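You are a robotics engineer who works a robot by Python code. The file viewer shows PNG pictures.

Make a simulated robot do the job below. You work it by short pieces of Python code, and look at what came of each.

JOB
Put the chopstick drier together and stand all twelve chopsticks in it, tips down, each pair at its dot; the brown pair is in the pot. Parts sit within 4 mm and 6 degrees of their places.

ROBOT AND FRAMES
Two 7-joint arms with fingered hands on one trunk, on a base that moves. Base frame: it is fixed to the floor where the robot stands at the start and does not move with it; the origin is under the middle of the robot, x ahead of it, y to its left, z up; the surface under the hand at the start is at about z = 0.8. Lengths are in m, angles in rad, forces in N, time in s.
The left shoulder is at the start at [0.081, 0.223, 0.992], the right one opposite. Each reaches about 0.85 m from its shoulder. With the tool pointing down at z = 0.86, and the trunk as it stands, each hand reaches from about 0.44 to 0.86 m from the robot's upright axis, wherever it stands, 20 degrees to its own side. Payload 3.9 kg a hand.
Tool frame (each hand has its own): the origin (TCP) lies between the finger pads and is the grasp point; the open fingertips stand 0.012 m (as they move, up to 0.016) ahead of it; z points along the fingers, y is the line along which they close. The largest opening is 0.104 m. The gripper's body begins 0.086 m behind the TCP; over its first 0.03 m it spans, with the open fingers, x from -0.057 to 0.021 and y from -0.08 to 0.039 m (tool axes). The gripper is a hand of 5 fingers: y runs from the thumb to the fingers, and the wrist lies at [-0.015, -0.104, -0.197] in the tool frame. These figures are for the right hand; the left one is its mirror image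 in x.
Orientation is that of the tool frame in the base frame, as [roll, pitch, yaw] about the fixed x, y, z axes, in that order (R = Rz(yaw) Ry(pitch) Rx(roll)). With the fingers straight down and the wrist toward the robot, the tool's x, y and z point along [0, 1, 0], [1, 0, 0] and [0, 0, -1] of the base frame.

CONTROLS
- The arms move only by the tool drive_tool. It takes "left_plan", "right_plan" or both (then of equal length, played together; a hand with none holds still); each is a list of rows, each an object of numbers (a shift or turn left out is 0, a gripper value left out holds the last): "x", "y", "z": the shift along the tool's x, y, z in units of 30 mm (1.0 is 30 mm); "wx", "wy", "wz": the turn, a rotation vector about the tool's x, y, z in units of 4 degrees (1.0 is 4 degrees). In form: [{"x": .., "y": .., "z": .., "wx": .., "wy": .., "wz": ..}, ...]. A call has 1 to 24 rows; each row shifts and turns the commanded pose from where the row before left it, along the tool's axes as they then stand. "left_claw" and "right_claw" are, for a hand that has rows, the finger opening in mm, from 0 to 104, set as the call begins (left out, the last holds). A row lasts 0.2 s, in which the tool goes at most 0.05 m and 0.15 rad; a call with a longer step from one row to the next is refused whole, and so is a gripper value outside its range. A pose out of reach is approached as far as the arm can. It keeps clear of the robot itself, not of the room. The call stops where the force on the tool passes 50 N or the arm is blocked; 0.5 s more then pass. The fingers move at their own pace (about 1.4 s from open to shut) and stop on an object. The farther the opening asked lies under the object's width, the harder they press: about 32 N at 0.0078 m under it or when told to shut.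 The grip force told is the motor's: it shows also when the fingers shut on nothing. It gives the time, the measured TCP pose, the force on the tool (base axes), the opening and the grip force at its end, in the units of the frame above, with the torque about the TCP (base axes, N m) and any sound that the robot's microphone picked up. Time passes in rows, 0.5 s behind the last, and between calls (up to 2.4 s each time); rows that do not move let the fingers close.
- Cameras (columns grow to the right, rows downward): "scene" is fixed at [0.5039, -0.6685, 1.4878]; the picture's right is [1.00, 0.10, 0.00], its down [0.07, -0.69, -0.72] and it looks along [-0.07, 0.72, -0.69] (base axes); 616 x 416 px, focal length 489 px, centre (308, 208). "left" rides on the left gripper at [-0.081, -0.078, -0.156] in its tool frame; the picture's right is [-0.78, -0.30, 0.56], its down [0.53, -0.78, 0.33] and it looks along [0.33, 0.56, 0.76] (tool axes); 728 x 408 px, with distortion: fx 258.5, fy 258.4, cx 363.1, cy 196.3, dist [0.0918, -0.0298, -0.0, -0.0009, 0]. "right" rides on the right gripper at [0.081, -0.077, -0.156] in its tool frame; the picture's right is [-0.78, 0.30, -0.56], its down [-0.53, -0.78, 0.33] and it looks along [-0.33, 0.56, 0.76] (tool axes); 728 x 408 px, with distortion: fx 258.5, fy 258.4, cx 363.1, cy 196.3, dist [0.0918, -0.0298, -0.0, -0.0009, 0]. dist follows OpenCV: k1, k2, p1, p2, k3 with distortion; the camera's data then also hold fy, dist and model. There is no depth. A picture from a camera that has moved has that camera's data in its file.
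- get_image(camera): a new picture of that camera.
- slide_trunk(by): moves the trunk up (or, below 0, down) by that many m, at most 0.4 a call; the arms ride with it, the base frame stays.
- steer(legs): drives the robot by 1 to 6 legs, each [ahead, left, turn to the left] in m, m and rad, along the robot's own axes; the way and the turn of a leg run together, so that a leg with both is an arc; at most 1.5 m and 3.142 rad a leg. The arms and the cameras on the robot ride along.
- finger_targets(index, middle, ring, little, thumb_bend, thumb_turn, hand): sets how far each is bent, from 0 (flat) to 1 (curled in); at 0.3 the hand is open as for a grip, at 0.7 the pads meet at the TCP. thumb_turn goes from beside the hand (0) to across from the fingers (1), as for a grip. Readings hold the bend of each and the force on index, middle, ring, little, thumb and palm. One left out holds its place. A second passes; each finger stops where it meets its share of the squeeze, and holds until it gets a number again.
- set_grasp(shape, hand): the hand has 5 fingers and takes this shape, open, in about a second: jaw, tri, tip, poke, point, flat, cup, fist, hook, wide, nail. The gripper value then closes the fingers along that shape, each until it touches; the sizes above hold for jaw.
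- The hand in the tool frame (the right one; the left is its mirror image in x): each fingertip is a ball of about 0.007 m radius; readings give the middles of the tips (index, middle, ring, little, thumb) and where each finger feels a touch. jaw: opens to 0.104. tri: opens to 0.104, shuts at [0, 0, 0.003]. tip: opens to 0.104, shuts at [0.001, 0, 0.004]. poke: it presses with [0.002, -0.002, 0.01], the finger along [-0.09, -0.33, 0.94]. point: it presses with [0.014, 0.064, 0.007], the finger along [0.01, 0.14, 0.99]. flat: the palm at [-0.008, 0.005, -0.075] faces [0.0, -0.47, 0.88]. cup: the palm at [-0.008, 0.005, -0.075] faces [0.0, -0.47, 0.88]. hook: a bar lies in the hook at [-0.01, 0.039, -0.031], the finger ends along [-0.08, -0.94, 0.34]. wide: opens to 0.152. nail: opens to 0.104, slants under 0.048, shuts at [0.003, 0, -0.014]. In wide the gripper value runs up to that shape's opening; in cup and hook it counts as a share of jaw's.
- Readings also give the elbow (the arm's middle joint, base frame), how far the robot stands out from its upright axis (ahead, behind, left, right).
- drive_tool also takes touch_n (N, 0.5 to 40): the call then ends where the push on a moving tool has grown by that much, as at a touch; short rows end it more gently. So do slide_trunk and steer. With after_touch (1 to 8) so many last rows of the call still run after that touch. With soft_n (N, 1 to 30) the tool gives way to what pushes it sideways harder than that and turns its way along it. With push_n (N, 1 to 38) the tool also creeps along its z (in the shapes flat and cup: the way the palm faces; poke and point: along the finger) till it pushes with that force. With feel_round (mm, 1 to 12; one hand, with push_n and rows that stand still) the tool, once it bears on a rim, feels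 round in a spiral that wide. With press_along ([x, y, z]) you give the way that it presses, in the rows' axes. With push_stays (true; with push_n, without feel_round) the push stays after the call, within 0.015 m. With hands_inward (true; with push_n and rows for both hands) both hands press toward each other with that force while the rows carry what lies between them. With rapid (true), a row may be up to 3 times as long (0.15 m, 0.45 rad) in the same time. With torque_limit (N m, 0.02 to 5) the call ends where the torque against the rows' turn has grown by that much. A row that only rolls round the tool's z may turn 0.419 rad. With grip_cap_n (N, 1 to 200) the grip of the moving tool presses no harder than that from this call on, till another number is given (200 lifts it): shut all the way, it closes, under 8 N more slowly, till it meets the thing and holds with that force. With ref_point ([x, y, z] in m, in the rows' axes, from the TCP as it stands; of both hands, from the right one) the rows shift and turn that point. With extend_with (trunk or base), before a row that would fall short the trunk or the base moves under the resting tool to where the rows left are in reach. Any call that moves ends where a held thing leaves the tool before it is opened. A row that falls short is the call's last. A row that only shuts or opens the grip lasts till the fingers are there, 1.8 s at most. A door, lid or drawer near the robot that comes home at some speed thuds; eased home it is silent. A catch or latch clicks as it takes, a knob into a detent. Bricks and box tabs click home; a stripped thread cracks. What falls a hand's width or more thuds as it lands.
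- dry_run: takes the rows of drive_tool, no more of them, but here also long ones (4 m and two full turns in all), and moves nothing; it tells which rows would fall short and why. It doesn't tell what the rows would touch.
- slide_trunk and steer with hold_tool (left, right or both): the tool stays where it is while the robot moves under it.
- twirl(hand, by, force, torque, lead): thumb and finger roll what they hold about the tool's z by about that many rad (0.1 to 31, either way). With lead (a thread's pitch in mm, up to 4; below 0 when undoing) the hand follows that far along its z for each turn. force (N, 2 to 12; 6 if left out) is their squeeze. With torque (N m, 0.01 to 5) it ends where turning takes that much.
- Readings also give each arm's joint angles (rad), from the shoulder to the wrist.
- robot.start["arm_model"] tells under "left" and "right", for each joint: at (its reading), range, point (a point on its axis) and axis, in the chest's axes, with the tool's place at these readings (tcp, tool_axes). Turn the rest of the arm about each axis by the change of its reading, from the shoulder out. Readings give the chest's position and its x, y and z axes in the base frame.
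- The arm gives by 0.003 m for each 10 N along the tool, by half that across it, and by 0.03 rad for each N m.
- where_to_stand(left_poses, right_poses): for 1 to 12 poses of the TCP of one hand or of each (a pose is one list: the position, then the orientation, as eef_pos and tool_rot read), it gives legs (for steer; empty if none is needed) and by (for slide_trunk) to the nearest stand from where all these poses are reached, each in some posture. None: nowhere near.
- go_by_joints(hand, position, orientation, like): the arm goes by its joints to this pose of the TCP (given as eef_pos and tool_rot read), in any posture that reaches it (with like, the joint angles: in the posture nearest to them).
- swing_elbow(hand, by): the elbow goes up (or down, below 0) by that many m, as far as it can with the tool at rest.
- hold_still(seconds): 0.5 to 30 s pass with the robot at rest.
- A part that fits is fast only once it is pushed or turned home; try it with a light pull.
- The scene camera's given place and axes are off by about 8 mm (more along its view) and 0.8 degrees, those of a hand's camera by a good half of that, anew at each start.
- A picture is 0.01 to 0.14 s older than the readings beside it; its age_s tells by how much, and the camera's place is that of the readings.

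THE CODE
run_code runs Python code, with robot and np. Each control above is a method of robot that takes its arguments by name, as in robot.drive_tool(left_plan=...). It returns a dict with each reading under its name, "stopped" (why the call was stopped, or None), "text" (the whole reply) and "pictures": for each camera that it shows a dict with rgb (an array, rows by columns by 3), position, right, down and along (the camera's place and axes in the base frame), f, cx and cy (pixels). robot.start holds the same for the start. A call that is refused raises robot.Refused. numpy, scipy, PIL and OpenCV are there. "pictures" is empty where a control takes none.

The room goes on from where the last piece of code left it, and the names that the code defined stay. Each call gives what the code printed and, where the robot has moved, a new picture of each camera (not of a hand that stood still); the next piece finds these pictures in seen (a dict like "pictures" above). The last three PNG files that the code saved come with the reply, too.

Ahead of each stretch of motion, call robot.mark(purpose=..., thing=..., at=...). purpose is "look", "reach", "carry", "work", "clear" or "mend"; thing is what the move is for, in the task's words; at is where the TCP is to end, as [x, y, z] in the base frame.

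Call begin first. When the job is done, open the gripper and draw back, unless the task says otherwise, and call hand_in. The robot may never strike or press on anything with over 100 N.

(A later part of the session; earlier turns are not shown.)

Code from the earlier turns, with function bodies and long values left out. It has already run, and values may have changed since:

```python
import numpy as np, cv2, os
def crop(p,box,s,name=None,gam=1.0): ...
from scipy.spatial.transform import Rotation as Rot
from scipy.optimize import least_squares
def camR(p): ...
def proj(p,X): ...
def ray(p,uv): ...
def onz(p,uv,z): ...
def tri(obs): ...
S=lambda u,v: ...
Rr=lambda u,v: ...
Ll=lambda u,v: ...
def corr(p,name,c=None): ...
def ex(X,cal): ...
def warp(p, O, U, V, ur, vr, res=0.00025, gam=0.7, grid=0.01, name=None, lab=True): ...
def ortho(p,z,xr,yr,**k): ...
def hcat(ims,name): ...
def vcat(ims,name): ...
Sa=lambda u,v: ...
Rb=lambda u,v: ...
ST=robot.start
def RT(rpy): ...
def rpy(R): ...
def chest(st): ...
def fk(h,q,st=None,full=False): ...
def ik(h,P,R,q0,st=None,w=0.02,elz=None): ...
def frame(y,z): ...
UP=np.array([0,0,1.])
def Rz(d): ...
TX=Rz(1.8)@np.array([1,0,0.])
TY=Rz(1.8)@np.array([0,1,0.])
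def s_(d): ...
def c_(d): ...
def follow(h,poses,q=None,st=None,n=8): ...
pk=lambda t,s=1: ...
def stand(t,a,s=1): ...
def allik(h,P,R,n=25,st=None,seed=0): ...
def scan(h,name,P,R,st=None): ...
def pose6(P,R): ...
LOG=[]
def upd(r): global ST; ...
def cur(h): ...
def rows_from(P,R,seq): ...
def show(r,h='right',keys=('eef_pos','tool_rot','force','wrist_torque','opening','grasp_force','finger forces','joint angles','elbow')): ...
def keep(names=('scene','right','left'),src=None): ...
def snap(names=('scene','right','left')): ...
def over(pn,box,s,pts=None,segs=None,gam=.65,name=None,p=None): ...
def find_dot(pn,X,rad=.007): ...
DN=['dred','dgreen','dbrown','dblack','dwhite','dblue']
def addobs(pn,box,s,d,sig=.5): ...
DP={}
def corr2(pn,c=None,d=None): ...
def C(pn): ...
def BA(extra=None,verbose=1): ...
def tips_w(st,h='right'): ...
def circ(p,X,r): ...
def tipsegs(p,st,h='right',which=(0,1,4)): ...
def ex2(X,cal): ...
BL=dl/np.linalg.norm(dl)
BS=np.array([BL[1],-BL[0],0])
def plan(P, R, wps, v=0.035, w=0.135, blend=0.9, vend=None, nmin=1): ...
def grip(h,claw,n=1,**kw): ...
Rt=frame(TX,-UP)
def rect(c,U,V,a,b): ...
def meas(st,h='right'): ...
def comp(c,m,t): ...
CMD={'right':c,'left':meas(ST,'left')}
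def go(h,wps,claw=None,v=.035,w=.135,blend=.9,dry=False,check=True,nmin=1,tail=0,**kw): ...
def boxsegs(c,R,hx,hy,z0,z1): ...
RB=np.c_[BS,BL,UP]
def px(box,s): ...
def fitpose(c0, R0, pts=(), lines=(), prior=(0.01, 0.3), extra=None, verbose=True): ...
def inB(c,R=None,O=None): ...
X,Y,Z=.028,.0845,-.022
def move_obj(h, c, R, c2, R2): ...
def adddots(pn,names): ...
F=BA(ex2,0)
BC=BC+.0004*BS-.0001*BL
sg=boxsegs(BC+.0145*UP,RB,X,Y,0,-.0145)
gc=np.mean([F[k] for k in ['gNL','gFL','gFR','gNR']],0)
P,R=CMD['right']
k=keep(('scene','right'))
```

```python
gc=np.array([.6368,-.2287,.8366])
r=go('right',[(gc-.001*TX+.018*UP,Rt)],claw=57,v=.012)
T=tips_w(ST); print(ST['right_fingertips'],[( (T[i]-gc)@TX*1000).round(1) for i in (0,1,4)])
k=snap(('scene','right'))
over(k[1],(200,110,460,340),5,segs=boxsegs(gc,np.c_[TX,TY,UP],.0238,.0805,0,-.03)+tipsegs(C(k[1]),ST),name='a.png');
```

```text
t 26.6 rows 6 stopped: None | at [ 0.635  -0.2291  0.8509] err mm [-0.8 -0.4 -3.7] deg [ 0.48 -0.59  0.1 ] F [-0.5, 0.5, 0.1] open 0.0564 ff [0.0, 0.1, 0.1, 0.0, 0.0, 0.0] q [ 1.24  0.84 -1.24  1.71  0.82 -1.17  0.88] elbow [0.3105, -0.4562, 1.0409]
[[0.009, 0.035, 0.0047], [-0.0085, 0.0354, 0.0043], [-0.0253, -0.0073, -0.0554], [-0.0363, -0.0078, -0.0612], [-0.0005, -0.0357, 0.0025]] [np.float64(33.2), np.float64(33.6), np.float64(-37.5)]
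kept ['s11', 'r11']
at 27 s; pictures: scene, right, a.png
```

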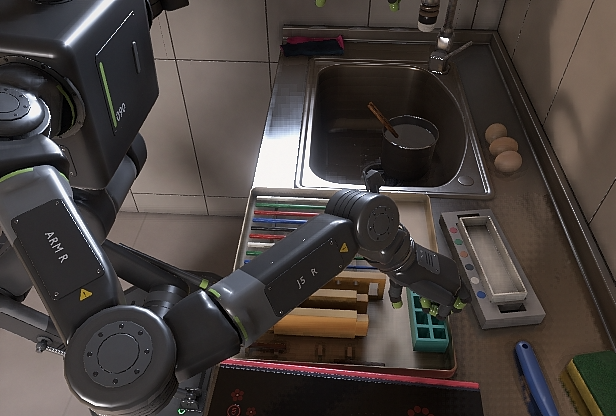

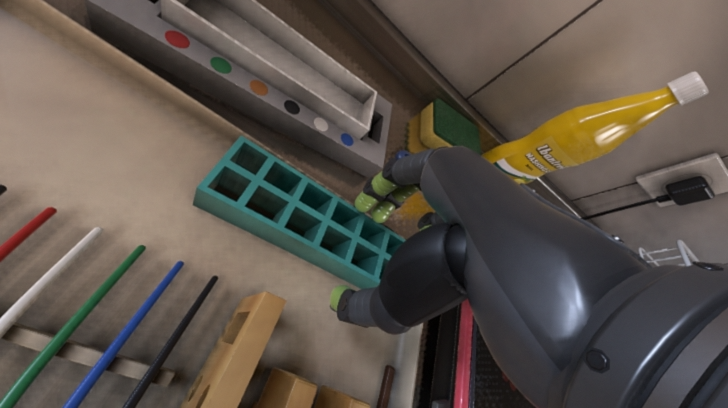

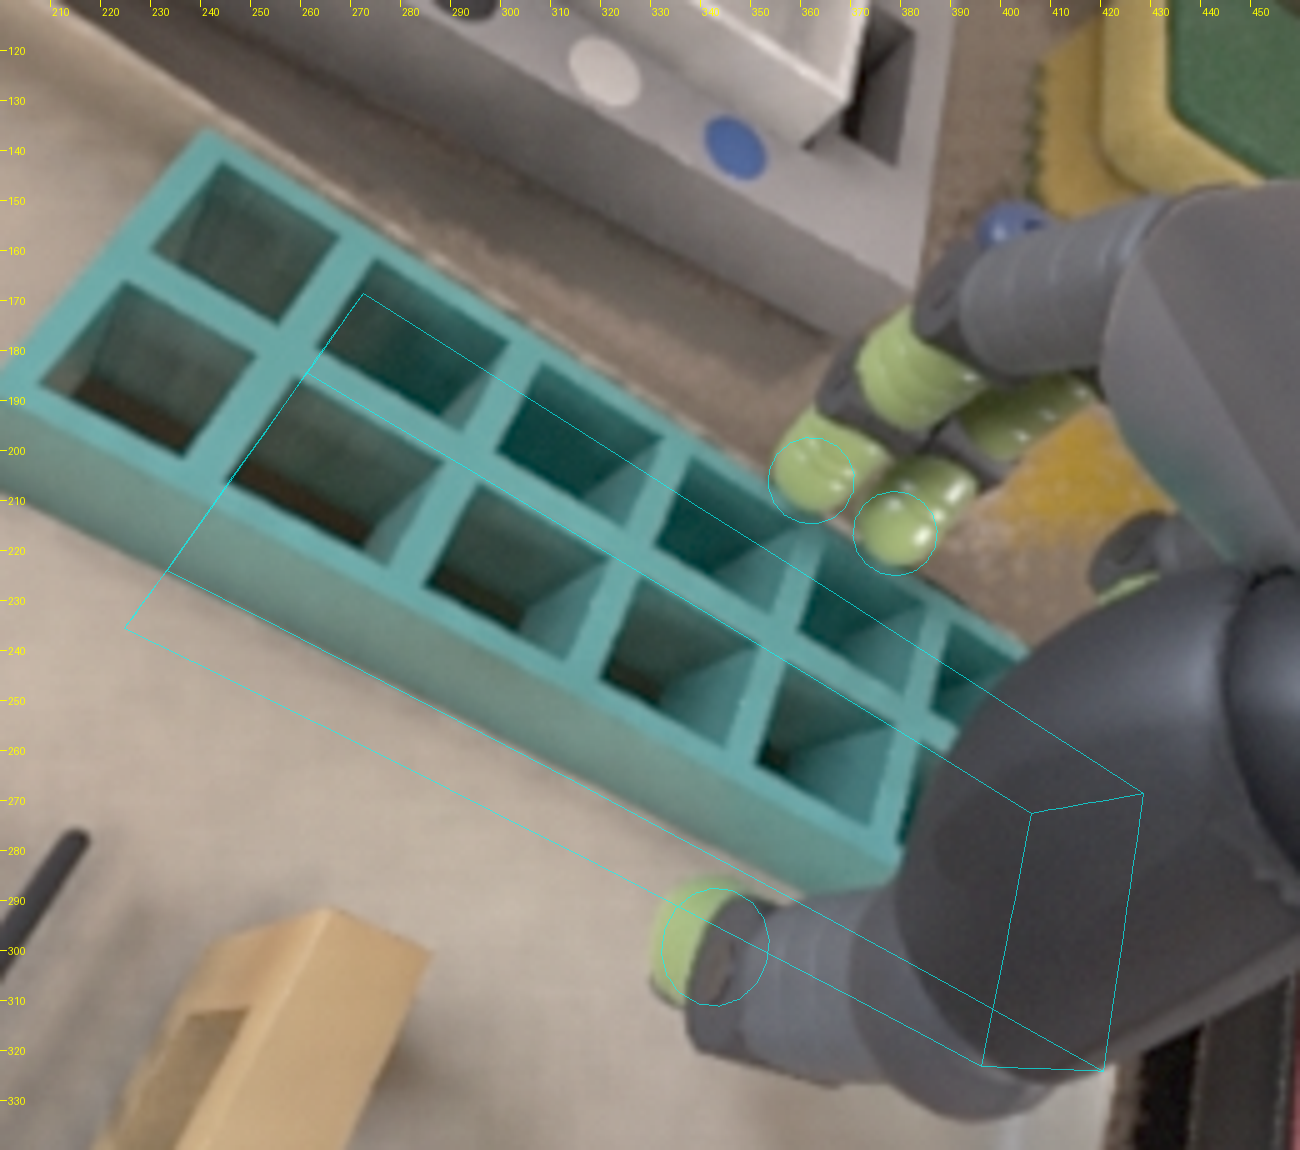

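```python
hcat([over(n,(360,230,480,390),5,segs=boxsegs(gc,np.c_[TX,TY,UP],.0238,.0805,0,-.03)) for n in ('s10','s11')],'a.png')
hcat([ortho(C('r11'),.8366,(.59,.70),(-.33,-.10),res=.0002),ortho(C('s11'),.8366,(.59,.70),(-.33,-.10),res=.0002)],'b.png')
for d in DN: print(d,[ (RB.T@o[1]*1000).round(1) if o else None for o in (find_dot('r11',F[d]),)])
print(LOG[-1]['text'])
```

```text
dred [array([ 0.1, -0.5,  0. ])]
dgreen [array([ 0. , -0.5, -0. ])]
dbrown [array([ 0.2, -0.4, -0. ])]
dblack [array([ 0.4, -0.3,  0. ])]
dwhite [array([-0.1, -0.5, -0. ])]
dblue [array([ 0.6, -0.1, -0. ])]
time: 26.6
left_eef_pos: [0.5085, 0.1202, 1.1605]
left_tool_rot: [-3.139, -0.001, 1.571]
left_force: [-0.2, 1.1, 0.7]
left_wrist_torque: [0.04, 0.01, 0.0]
left_opening: 0.1038
left_grasp_force: 0.0
left_shape: jaw
left_bend: [0.3, 0.3, 0.3, 0.3, 0.3, 0.97]
left_finger forces: [0.0, 0.0, 0.0, 0.0, 0.0, 0.1]
left_fingertips: [[-0.0062, 0.0577, 0.0033], [0.011, 0.0588, 0.0046], [0.0281, 0.0596, 0.0003], [0.044, 0.057, -0.0188], [-0.0005, -0.0587, 0.0021]]
left_joint angles: [1.808, 0.55, -0.949, 1.904, 1.264, -2.014, 1.154]
left_elbow: [0.375, 0.3772, 1.1804]
right_eef_pos: [0.635, -0.2291, 0.8509]
right_tool_rot: [3.131, -0.008, 1.604]
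right_force: [-0.5, 0.5, 0.1]
right_wrist_torque: [-0.01, 0.02, 0.0]
right_opening: 0.0564
right_grasp_force: 0.0
right_shape: tri
right_bend: [0.48, 0.48, 0.95, 0.96, 0.48, 1.0]
right_finger forces: [0.0, 0.1, 0.1, 0.0, 0.0, 0.0]
right_fingertips: [[0.009, 0.035, 0.0047], [-0.0085, 0.0354, 0.0043], [-0.0253, -0.0073, -0.0554], [-0.0363, -0.0078, -0.0612], [-0.0005, -0.0357, 0.0025]]
right_joint angles: [1.237, 0.841, -1.243, 1.714, 0.819, -1.166, 0.878]
right_elbow: [0.3105, -0.4562, 1.0409]
right joints allow a turn about the tool's z of: [2.618, -2.269]
trunk travel left (down, up): [-0.245, 0.146]
robot x, y, heading: [0.0577, -0.0031, 0.004]
stands out: [0.645, 0.396, 0.455, 0.531]
chest position: [0.0558, 0.0003, 1.1288]
chest axes: [[0.9967, 0.0, -0.0807], [0.0001, 1.0, 0.0005], [0.0807, -0.0005, 0.9967]]
at 27 s; pictures: a.png, b.png
```

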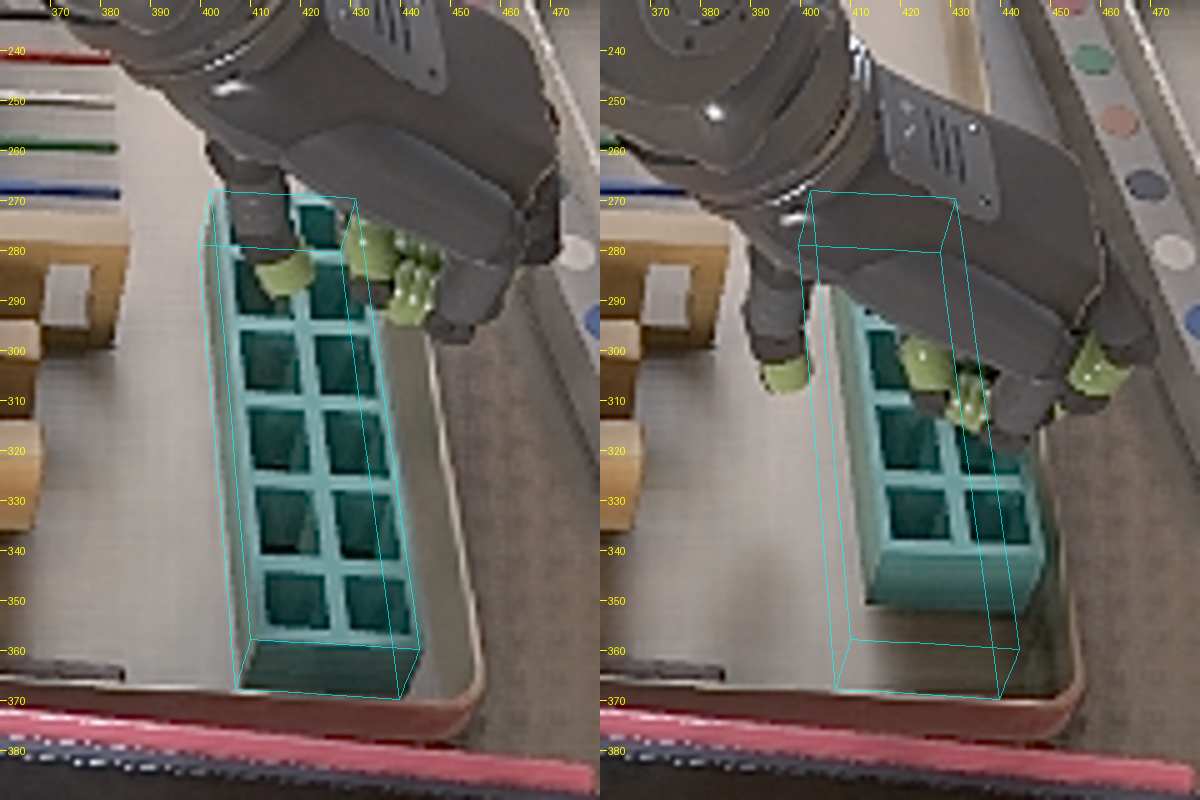

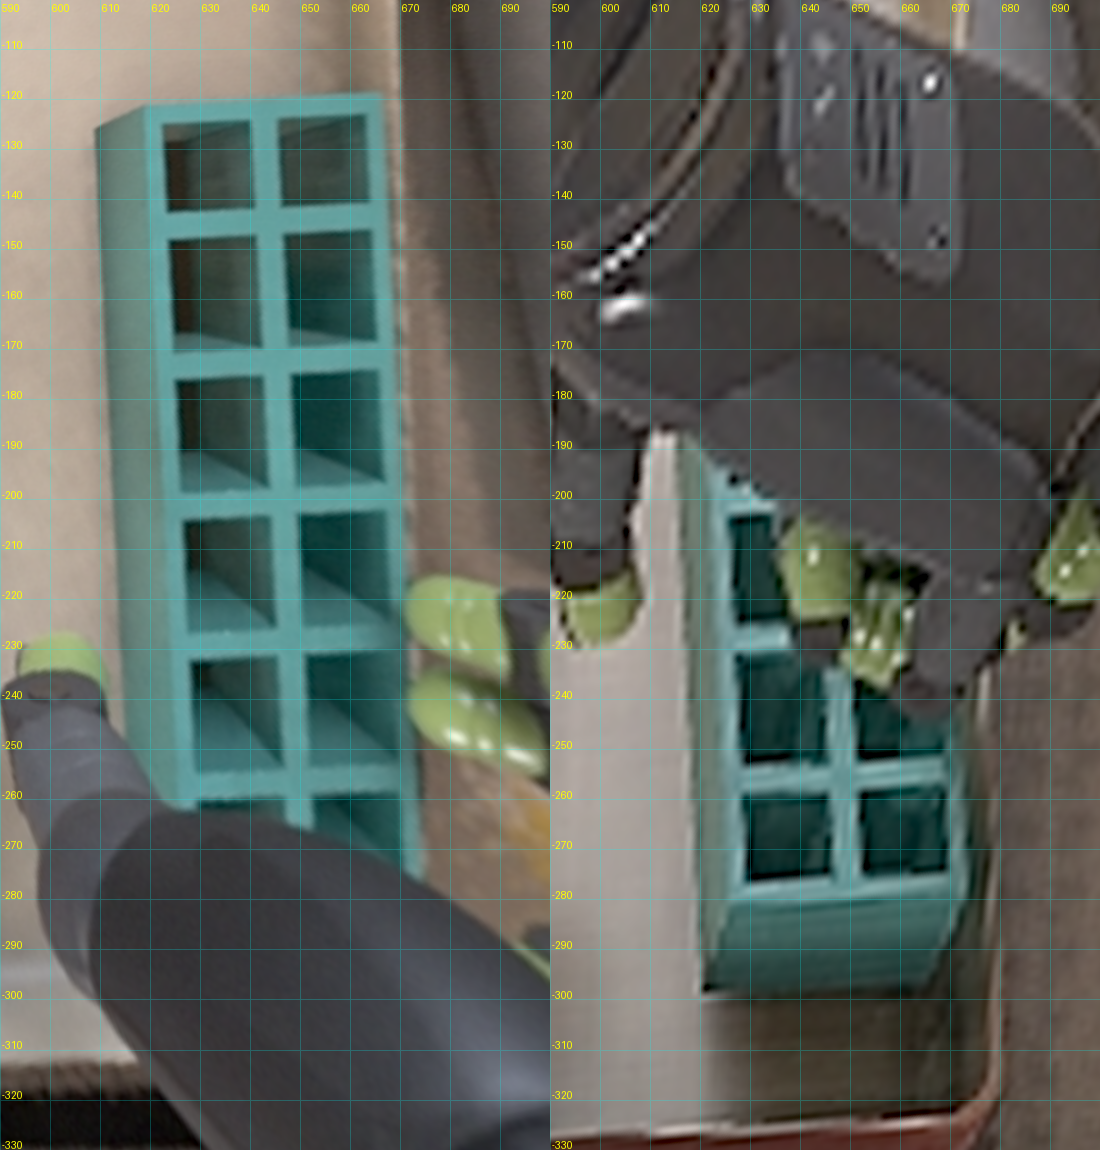

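```python
k=snap(('scene','right'))
gc=np.array([.6462,-.1995,.8366]); RG=Rz(2.3)
hcat([over(k[1],(180,110,440,340),3.5,segs=boxsegs(gc,RG,.0238,.0805,0,-.03)),over(k[0],(380,260,470,375),6,segs=boxsegs(gc,RG,.0238,.0805,0,-.03))],'a.png')
print(CMD['right'][0],rpy(CMD['right'][1]),cur('right')[0],ST['right_tool_rot'])
```

```text
kept ['s12', 'r12']
[ 0.6358 -0.2287  0.8546] [3.1416 0.     1.6022] [ 0.635  -0.2291  0.8509] [3.131, -0.008, 1.604]
at 27 s; pictures: a.png
```

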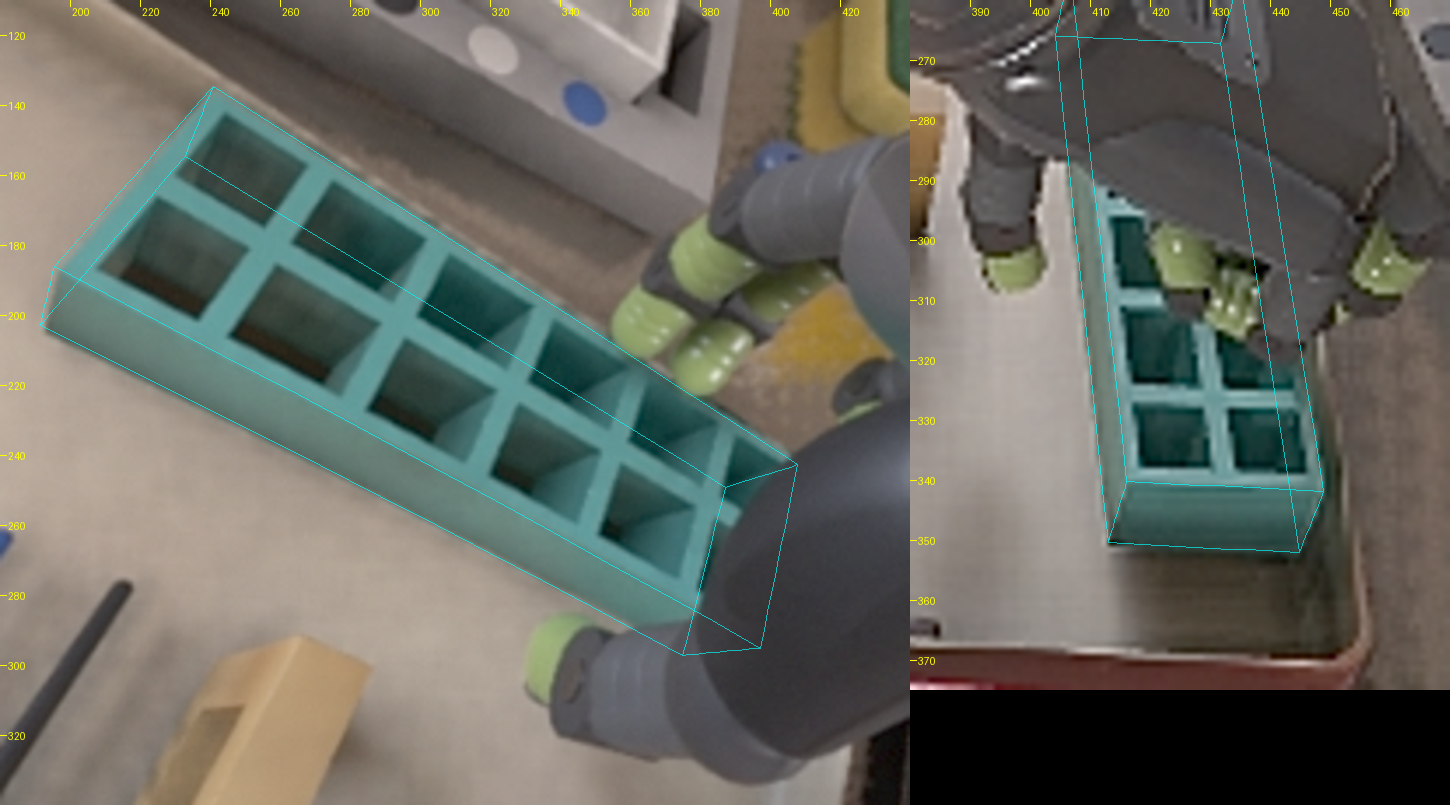

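```python
CMD['right']=(CMD['right'][0]+np.array([-.0005,0,-.003]),cur('right')[1])
def go(h,wps,claw=None,v=.035,w=.135,blend=.9,dry=False,check=True,nmin=1,tail=0,gain=.4,**kw):
    P,R=CMD[h]; seq=plan(P,R,wps,v,w,blend,nmin=nmin); rows=rows_from(P,R,seq)+[dict(x=0.)]*tail
    if check or dry:
        k=int(np.ceil(len(seq)/24)); sub=seq[k-1::k]
        if sub[-1] is not seq[-1]: sub=sub[:23]+[seq[-1]]
        t=robot.dry_run(**{h+'_plan':rows_from(P,R,sub)})['text']
        if dry or 'short' in t.split('\n')[0]: 
            print('DRY',len(rows),'rows:',t.split('\n')[0])
            return None
    nc=int(np.ceil(len(rows)/24)); per=int(np.ceil(len(rows)/nc)); r=None
    for i in range(nc):
        a={h+'_plan':rows[i*per:(i+1)*per]}; a.update(kw)
        if claw is not None and i==0: a[h+'_claw']=claw
        r=upd(robot.drive_tool(**a))
        if r['stopped']: break
    P2,R2=cur(h)
    if 'soft_n' in kw or 'push_n' in kw: CMD[h]=(P2,R2)
    elif r['stopped']:
        import re
        m=re.search(r'row (\d+)',r['stopped'])
        if m and 'row\'s line' in r['stopped']:
            j=min(i*per+int(m.group(1))-1,len(seq)-1); full=[(P,R)]+seq; A,B=full[max(j-2,0)][0],full[j+1][0]; u=(B-A)/(np.linalg.norm(B-A)+1e-9)
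            CMD[h]=(A+u*((P2-A)@u),full[j+1][1] if np.linalg.norm(Rot.from_matrix(full[j+1][1]@R2.T).as_rotvec())<.02 else R2)
        else: CMD[h]=(P2,R2)
    else:
        Pc,Rc=seq[-1]; g=gain if np.linalg.norm(r[h+'_force'])<3 else 0
        CMD[h]=(Pc+g*(P2-Pc),Rot.from_rotvec(g*Rot.from_matrix(R2@Rc.T).as_rotvec()).as_matrix()@Rc)
    print('t %.1f rows %d stopped: %s | at'%(r['time'],len(rows),(r['stopped'] or '')[:110]),P2,'err mm',((P2-seq[-1][0])*1000).round(1),'deg',np.degrees(Rot.from_matrix(R2@seq[-1][1].T).as_rotvec()).round(2),'F',r[h+'_force'],'open',r[h+'_opening'],'ff',r[h+'_finger forces'],'q',np.round(r[h+'_joint angles'],2),'elbow',r[h+'_elbow'])
    ex_=[l for l in r['text'].split('\n') if any(s in l.lower() for s in ('sound','heard','click','thud','short','left the','slid'))]
    if ex_: print('   !!',ex_)
    return r
Rg=frame(RG[:,0],-UP); gx=RG[:,0]
A=gc+(.0238+.0085-.0352)*gx
robot.mark(purpose='reach',thing='grid',at=(A-.012*gx+.0005*UP).tolist())
r=go('right',[(A+.018*UP,Rg,.012),(A+.0068*UP,Rg,.005)],blend=.5,touch_n=3)
if not r['stopped']:
    r=go('right',[(A-.011*gx+.0066*UP,Rg,.004),(A-.012*gx+.0005*UP,Rg,.004)],blend=.4,touch_n=4)
print(r.get('right_touch'))
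k=snap(('scene','right'))
hcat([over(k[1],(180,110,440,340),3.5,segs=boxsegs(gc-.0105*gx,RG,.0238,.0805,0,-.03)),over(k[0],(380,260,470,375),6,segs=boxsegs(gc-.0105*gx,RG,.0238,.0805,0,-.03))],'a.png')
```

```text
t 28.7 rows 6 stopped:  | at [ 0.6442 -0.1981  0.8442] err mm [0.9 1.5 0.8] deg [-0.17  0.03  0.12] F [-0.2, 0.7, 0.1] open 0.0564 ff [0.1, 0.0, 0.1, 0.0, 0.0, 0.1] q [ 1.24  0.75 -1.25  1.67  0.79 -1.2   0.9 ] elbow [0.3249, -0.4309, 1.0316]
t 30.5 rows 6 stopped:  | at [ 0.6314 -0.1999  0.836 ] err mm [ 0.1  0.2 -1.1] deg [-0.17  0.03  0.12] F [1.0, -0.1, 0.3] open 0.0564 ff [0.1, 0.2, 0.0, 0.0, 0.0, 0.1] q [ 1.22  0.78 -1.25  1.71  0.77 -1.2   0.92] elbow [0.3183, -0.4423, 1.0287]
None
kept ['s13', 'r13']
at 31 s; pictures: scene, right, a.png
```

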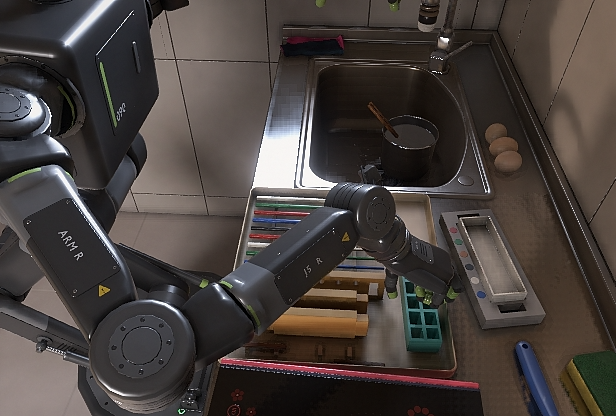

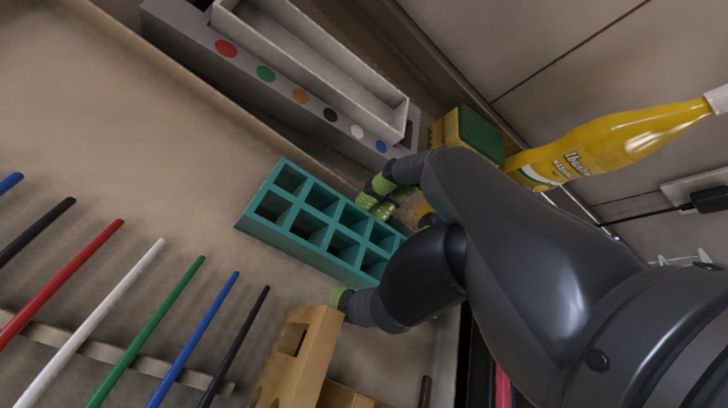

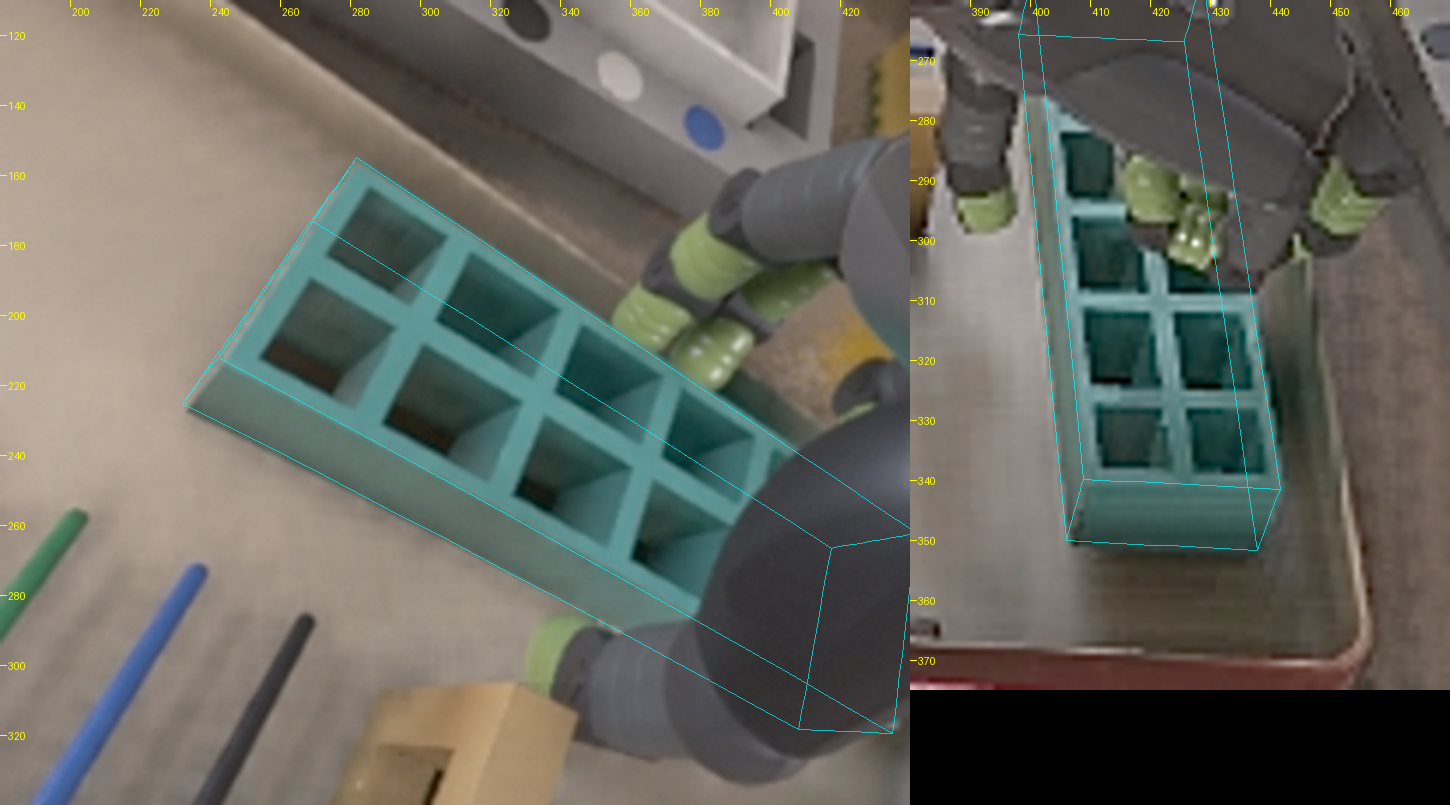

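```python
r=grip('right',36,grip_cap_n=12)
```

```text
t 32.2 stopped: None open 0.0432 grip 12.1 ff [6.1, 5.0, 0.0, 0.1, 10.9, 0.0] F [-0.1, 0.6, -0.1] 
  tips [[0.0084, 0.0285, 0.0042], [-0.0088, 0.0287, 0.0027], [0.0003, -0.0293, 0.0031]] {'right_touch': [[0.008, 0.0234, 0.0036], [-0.0085, 0.0239, 0.0023], None, None, [0.0001, -0.0237, 0.0032]]}
at 32 s; pictures: scene, right
```

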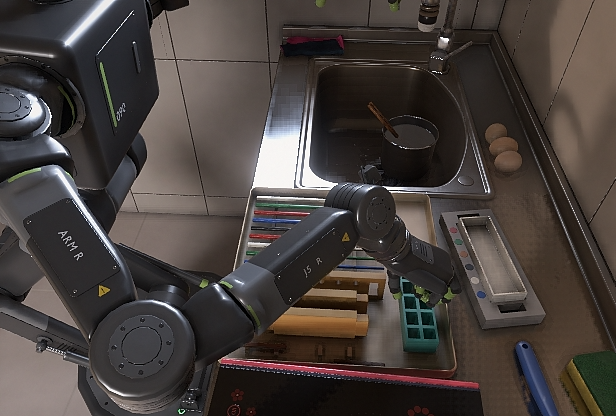

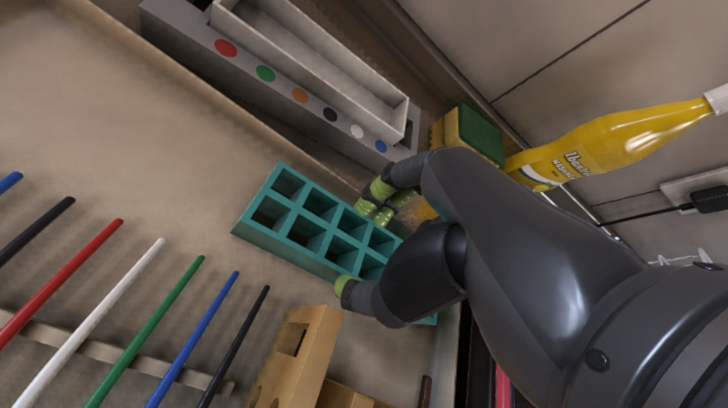

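```python
keep(('scene','right'))
Pg,Rg=CMD['right']; Rp=frame(BS,-UP)
Pp=BC.copy(); Pp[2]=Pg[2]+.044
robot.mark(purpose='carry',thing='grid',at=(Pp-.024*UP).tolist())
r=go('right',[(Pg+.06*UP,Rg,.02),(Pp+.016*UP,Rp,.03),(Pp,Rp,.012)])
print(r['right_touch'],r['right_fingertips'])
k=snap()
c0=BC.copy(); c0[2]=.8366+.044
sgt=boxsegs(BC+.016*UP,RB,X,Y,0,-.016)
sg=boxsegs(c0,RB,.0238,.0805,0,-.03)
over(k[1],(165,100,460,355),5,segs=sg+sgt,pts={d:F[d] for d in DN},name='a.png')
over(k[0],(435,195,555,335),9,segs=sg+sgt,name='b.png');
```

```text
kept ['s14', 'r14']
t 34.9 rows 12 stopped:  | at [ 0.7591 -0.108   0.8828] err mm [0.4 0.5 2.1] deg [ 0.06  0.28 -0.19] F [0.2, 0.2, -0.7] open 0.0422 ff [5.5, 5.3, 0.1, 0.1, 10.9, 0.1] q [ 1.41  0.31 -1.23  0.99  0.95 -1.08  0.49] elbow [0.4017, -0.3052, 1.06]
[[0.009, 0.0239, 0.0041], [-0.0089, 0.0237, 0.0026], None, None, [-0.0008, -0.0233, 0.0026]] [[0.0091, 0.0291, 0.0045], [-0.0088, 0.0287, 0.0027], [-0.0252, -0.005, -0.0645], [-0.0374, -0.0057, -0.0708], [-0.0009, -0.0287, 0.004]]
kept ['s15', 'r15', 'l5']
at 35 s; pictures: scene, right, a.png, b.png
```

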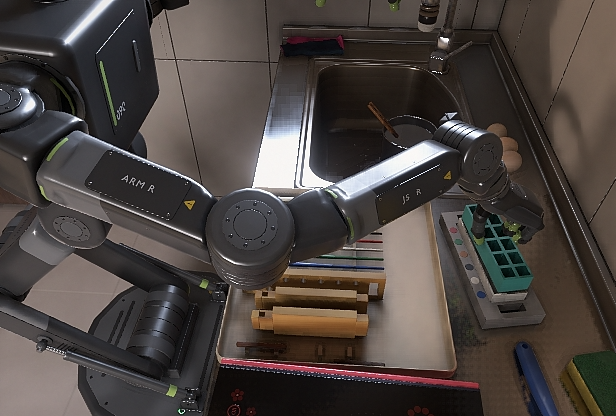

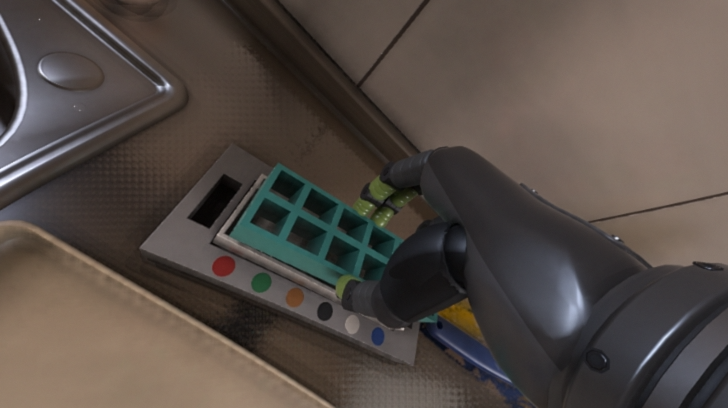

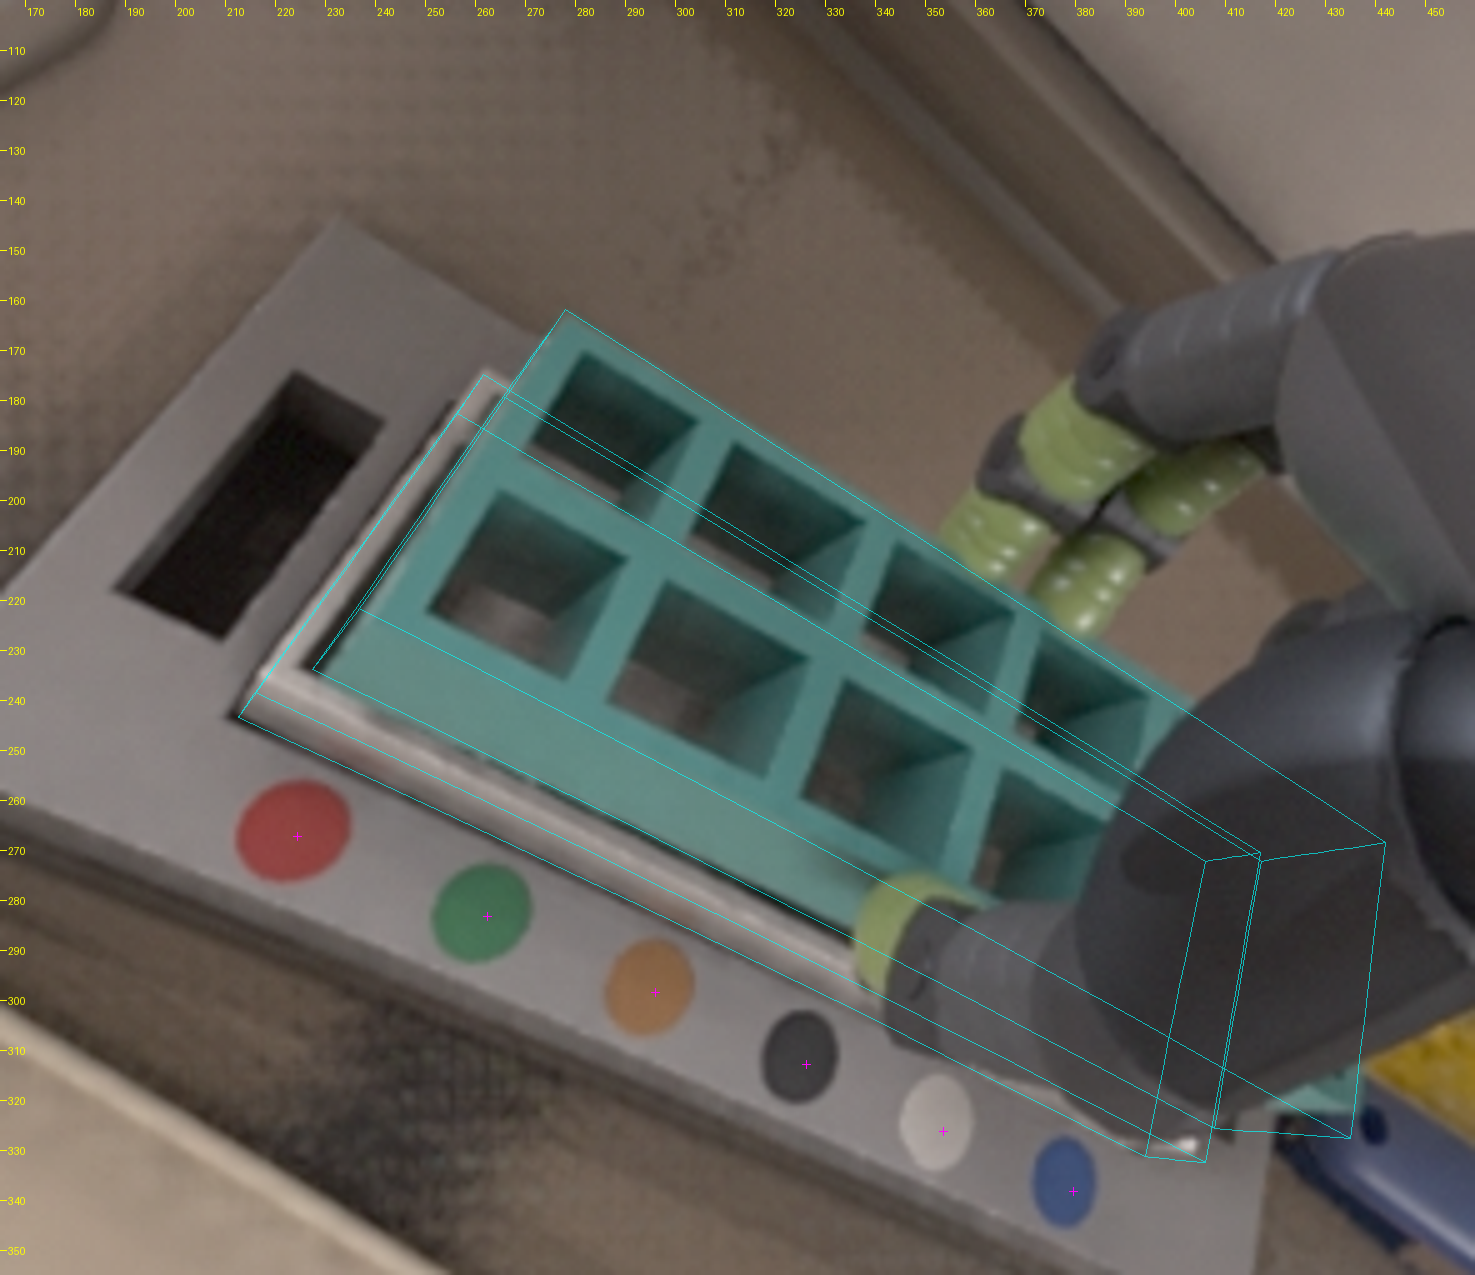

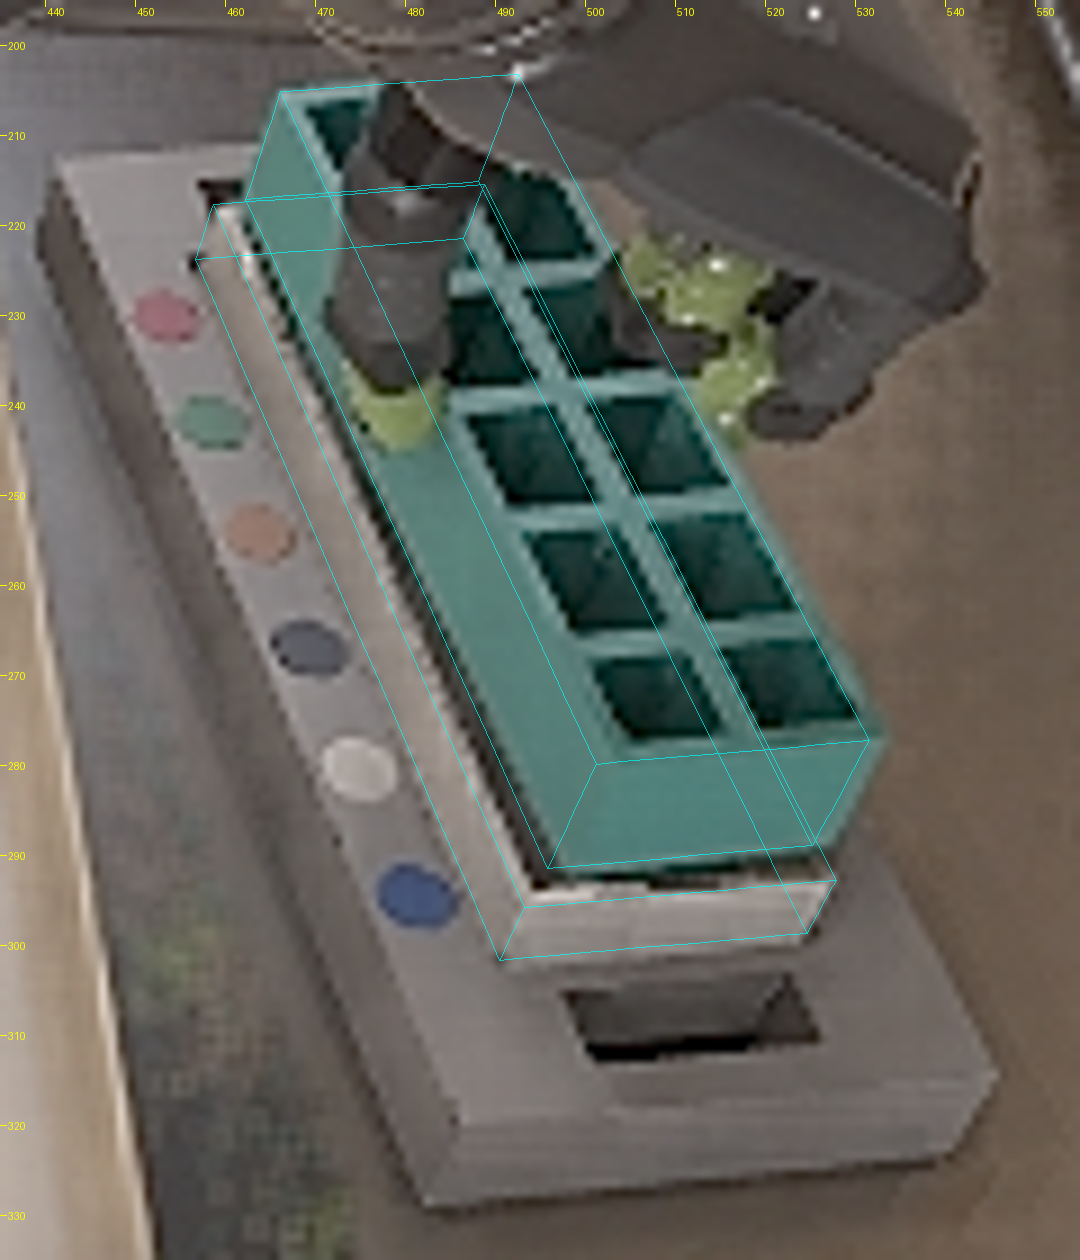

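```python
def localize(pn,obs=(),dots=(),verbose=True):
    # obs: (X, uv, sigma) of things that stand still
    obs=list(obs); DP.pop(pn,None)
    for d in dots:
        o=find_dot(pn,DOT[d])
        if o and 125<o[2]<175: obs.append((DOT[d],o[0],.3))
    sd=np.r_[[.002]*3,[.001]*3]
    f=lambda d:np.r_[np.concatenate([(proj(corr2(pn,None,d),X)[0]-uv)/s for X,uv,s in obs]),d/sd]
    r=least_squares(f,np.zeros(6),x_scale=.001,loss='soft_l1'); DP[pn]=r.x
    if verbose: print(pn,len(obs),'pose fix',(r.x*1000).round(1),'res',np.abs(r.fun[:-6]).max().round(1))
DOT={d:BC+(-.0383)*BS+(.0695-.028*i)*BL+.0001*UP for i,d in enumerate(DN)}
print([ (RB.T@(DOT[d]-F[d])*1000).round(1) for d in DN])
localize('r15',dots=DN)
a=px((165,100),5); b=px((435,195),9); rr,ss=C('r15'),C('s15'); GX,GY,GZ=.0238,.0805,-.03
cg,Rgr=fitpose(c0,RB,pts=[(rr,(GX,GY,0),a(568,315),.5),(rr,(-GX,GY,GZ),a(316,670),.5),(rr,(-GX,-GY,0),a(1362,1111),1),
  (ss,(-GX,-GY,GZ),b(555,874),.5),(ss,(GX,-GY,0),b(884,737),.5),(ss,(GX,-GY,GZ),b(822,850),.5),(ss,(-GX,GY,0),b(280,90),.5)],
  lines=[(rr,(-GX,GY,GZ),(-GX,-GY,GZ),a(850,938),.5),(rr,(GX,GY,0),(GX,-GY,0),a(1195,697),.5),(ss,(-GX,GY,GZ),(-GX,-GY,GZ),b(390,510),.5)])
print('grid',inB(cg,Rgr),'bottom',inB(cg+Rgr@[0,0,GZ]))
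ct,Rtr=fitpose(BC+.016*UP,RB,pts=[(rr,(X,Y,0),a(486,369),.5),(rr,(-X,Y,0),a(254,688),.7),(rr,(-X,-Y,0),a(1198,1152),1),(ss,(-X,-Y,0),b(522,905),.7),(ss,(X,-Y,0),b(836,880),.7),(ss,(-X,Y,0),b(215,205),.7)],
   extra=lambda c,R:np.r_[R[:2,2]/.002,(c[2]-BC[2]-.016)/.001])
print('tray',inB(ct,Rtr))
```

```text
[array([ 0.3, -0.1,  0.1]), array([-0.1, -0.1, -0. ]), array([-0.2, -0. ,  0.1]), array([ 0.1,  0. , -0.1]), array([ 0.4, -0.3, -0.3]), array([-0.1,  0.1, -0.2])]
r15 6 pose fix [-0.6  0.2 -0.  -1.  -0.9  1.7] res 3.7
res [-0.5 -0.8  0.5  0.9 -0.5  1.4  0.5 -0.7 -0.1  0.5 -0.1 -0.3  0.4 -0.   1.4 -1.7  0.1] 
sd mm [0.49 0.34 0.65] deg [0.65 0.97 0.33]
grid (array([ 0.8, -1.1, 52.6]), array([-0.15,  2.24,  0.85])) bottom [-0.3 -1.2 22.6]
res [-0.5  0.3  0.5 -0.8  0.2  0.6  0.2  0.3  0.   0.1 -0.1 -0.1] 
sd mm [0.37 0.29 0.62] deg [0.11 0.11 0.22]
tray (array([-0.1, -0.3, 16.4]), array([ 0.01, -0.01, -0.11]))
at 35 s; pictures: none, as the robot has not moved
```

```python
tgt=ct.copy(); tgt[2]=cg[2]-.003
Pn,Rn=move_obj('right',cg,Rgr,tgt+.0002*BS,RB@Rot.from_euler('y',.7,degrees=True).as_matrix())
r=go('right',[(Pn,Rn,.003),(Pn-.025*UP,Rn,.005)],w=.03,blend=.4,touch_n=3)
print(r['right_touch'])
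k=snap(('scene','right'))
c1=ct.copy(); c1[2]=BC[2]+.027
sg=boxsegs(c1,RB,.0238,.0805,0,-.011)
localize(k[1],dots=DN[:3])
hcat([over(k[1],(185,110,460,355),3,segs=sg,pts=DOT),over(k[0],(435,195,555,335),6,segs=sg)],'a.png')
```

```text
t 36.2 rows 7 stopped: stopped in row 4 (right hand): the force on the tool changed by as much as was asked; the commanded pose now l | at [ 0.7595 -0.1071  0.8768] err mm [ 1.4  0.5 23.3] deg [-0.24  0.21  0.1 ] F [0.5, -0.9, -0.9] open 0.0427 ff [5.8, 4.9, 0.0, 0.0, 10.7, 0.0] q [ 1.4   0.32 -1.24  1.02  0.91 -1.06  0.54] elbow [0.3992, -0.3095, 1.0564]
[[0.0096, 0.0246, 0.0037], [-0.009, 0.0238, 0.0029], None, None, [-0.0005, -0.0233, 0.0025]]
kept ['s16', 'r16']
r16 3 pose fix [ 0.3 -0.  -1.8  0.   0.  -0.6] res 2.5
at 36 s; pictures: scene, right, a.png
```

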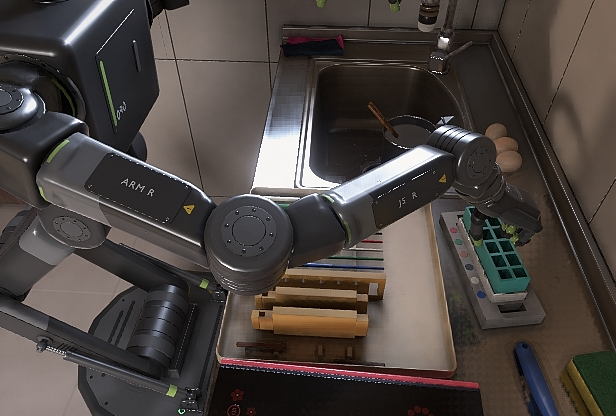

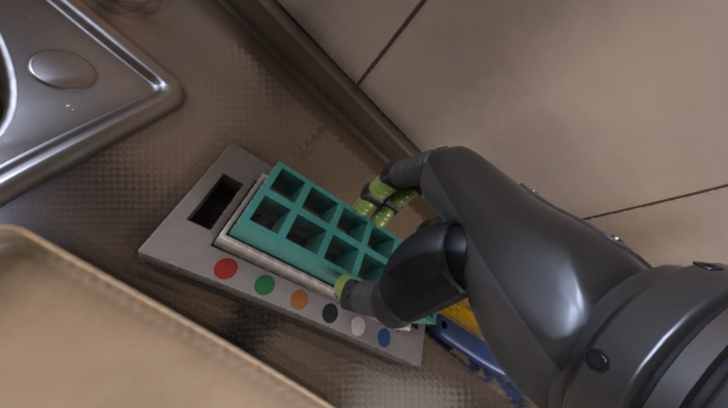

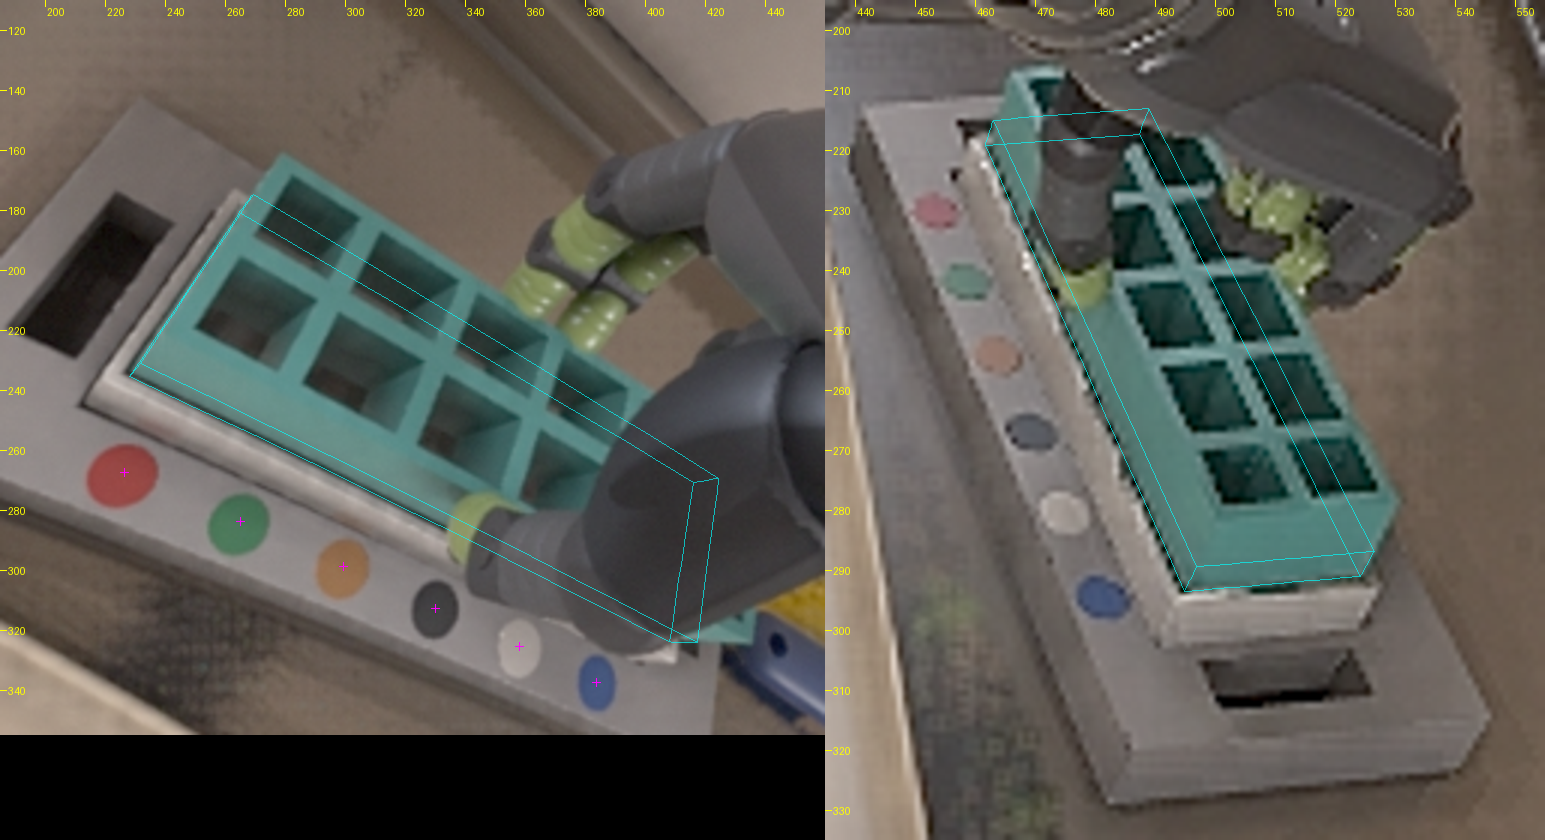

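```python
over('r16',(200,150,360,310),8,name='a.png')
over('s16',(470,255,540,310),14,name='b.png')
kk=snap(('left',)); over(kk[0],(450,90,530,160),12,name='c.png');
print(CMD['right'][0],cur('right')[0])
```

```text
kept ['l6']
[ 0.7583 -0.1079  0.8768] [ 0.7595 -0.1071  0.8768]
at 36 s; pictures: a.png, b.png, c.png
```

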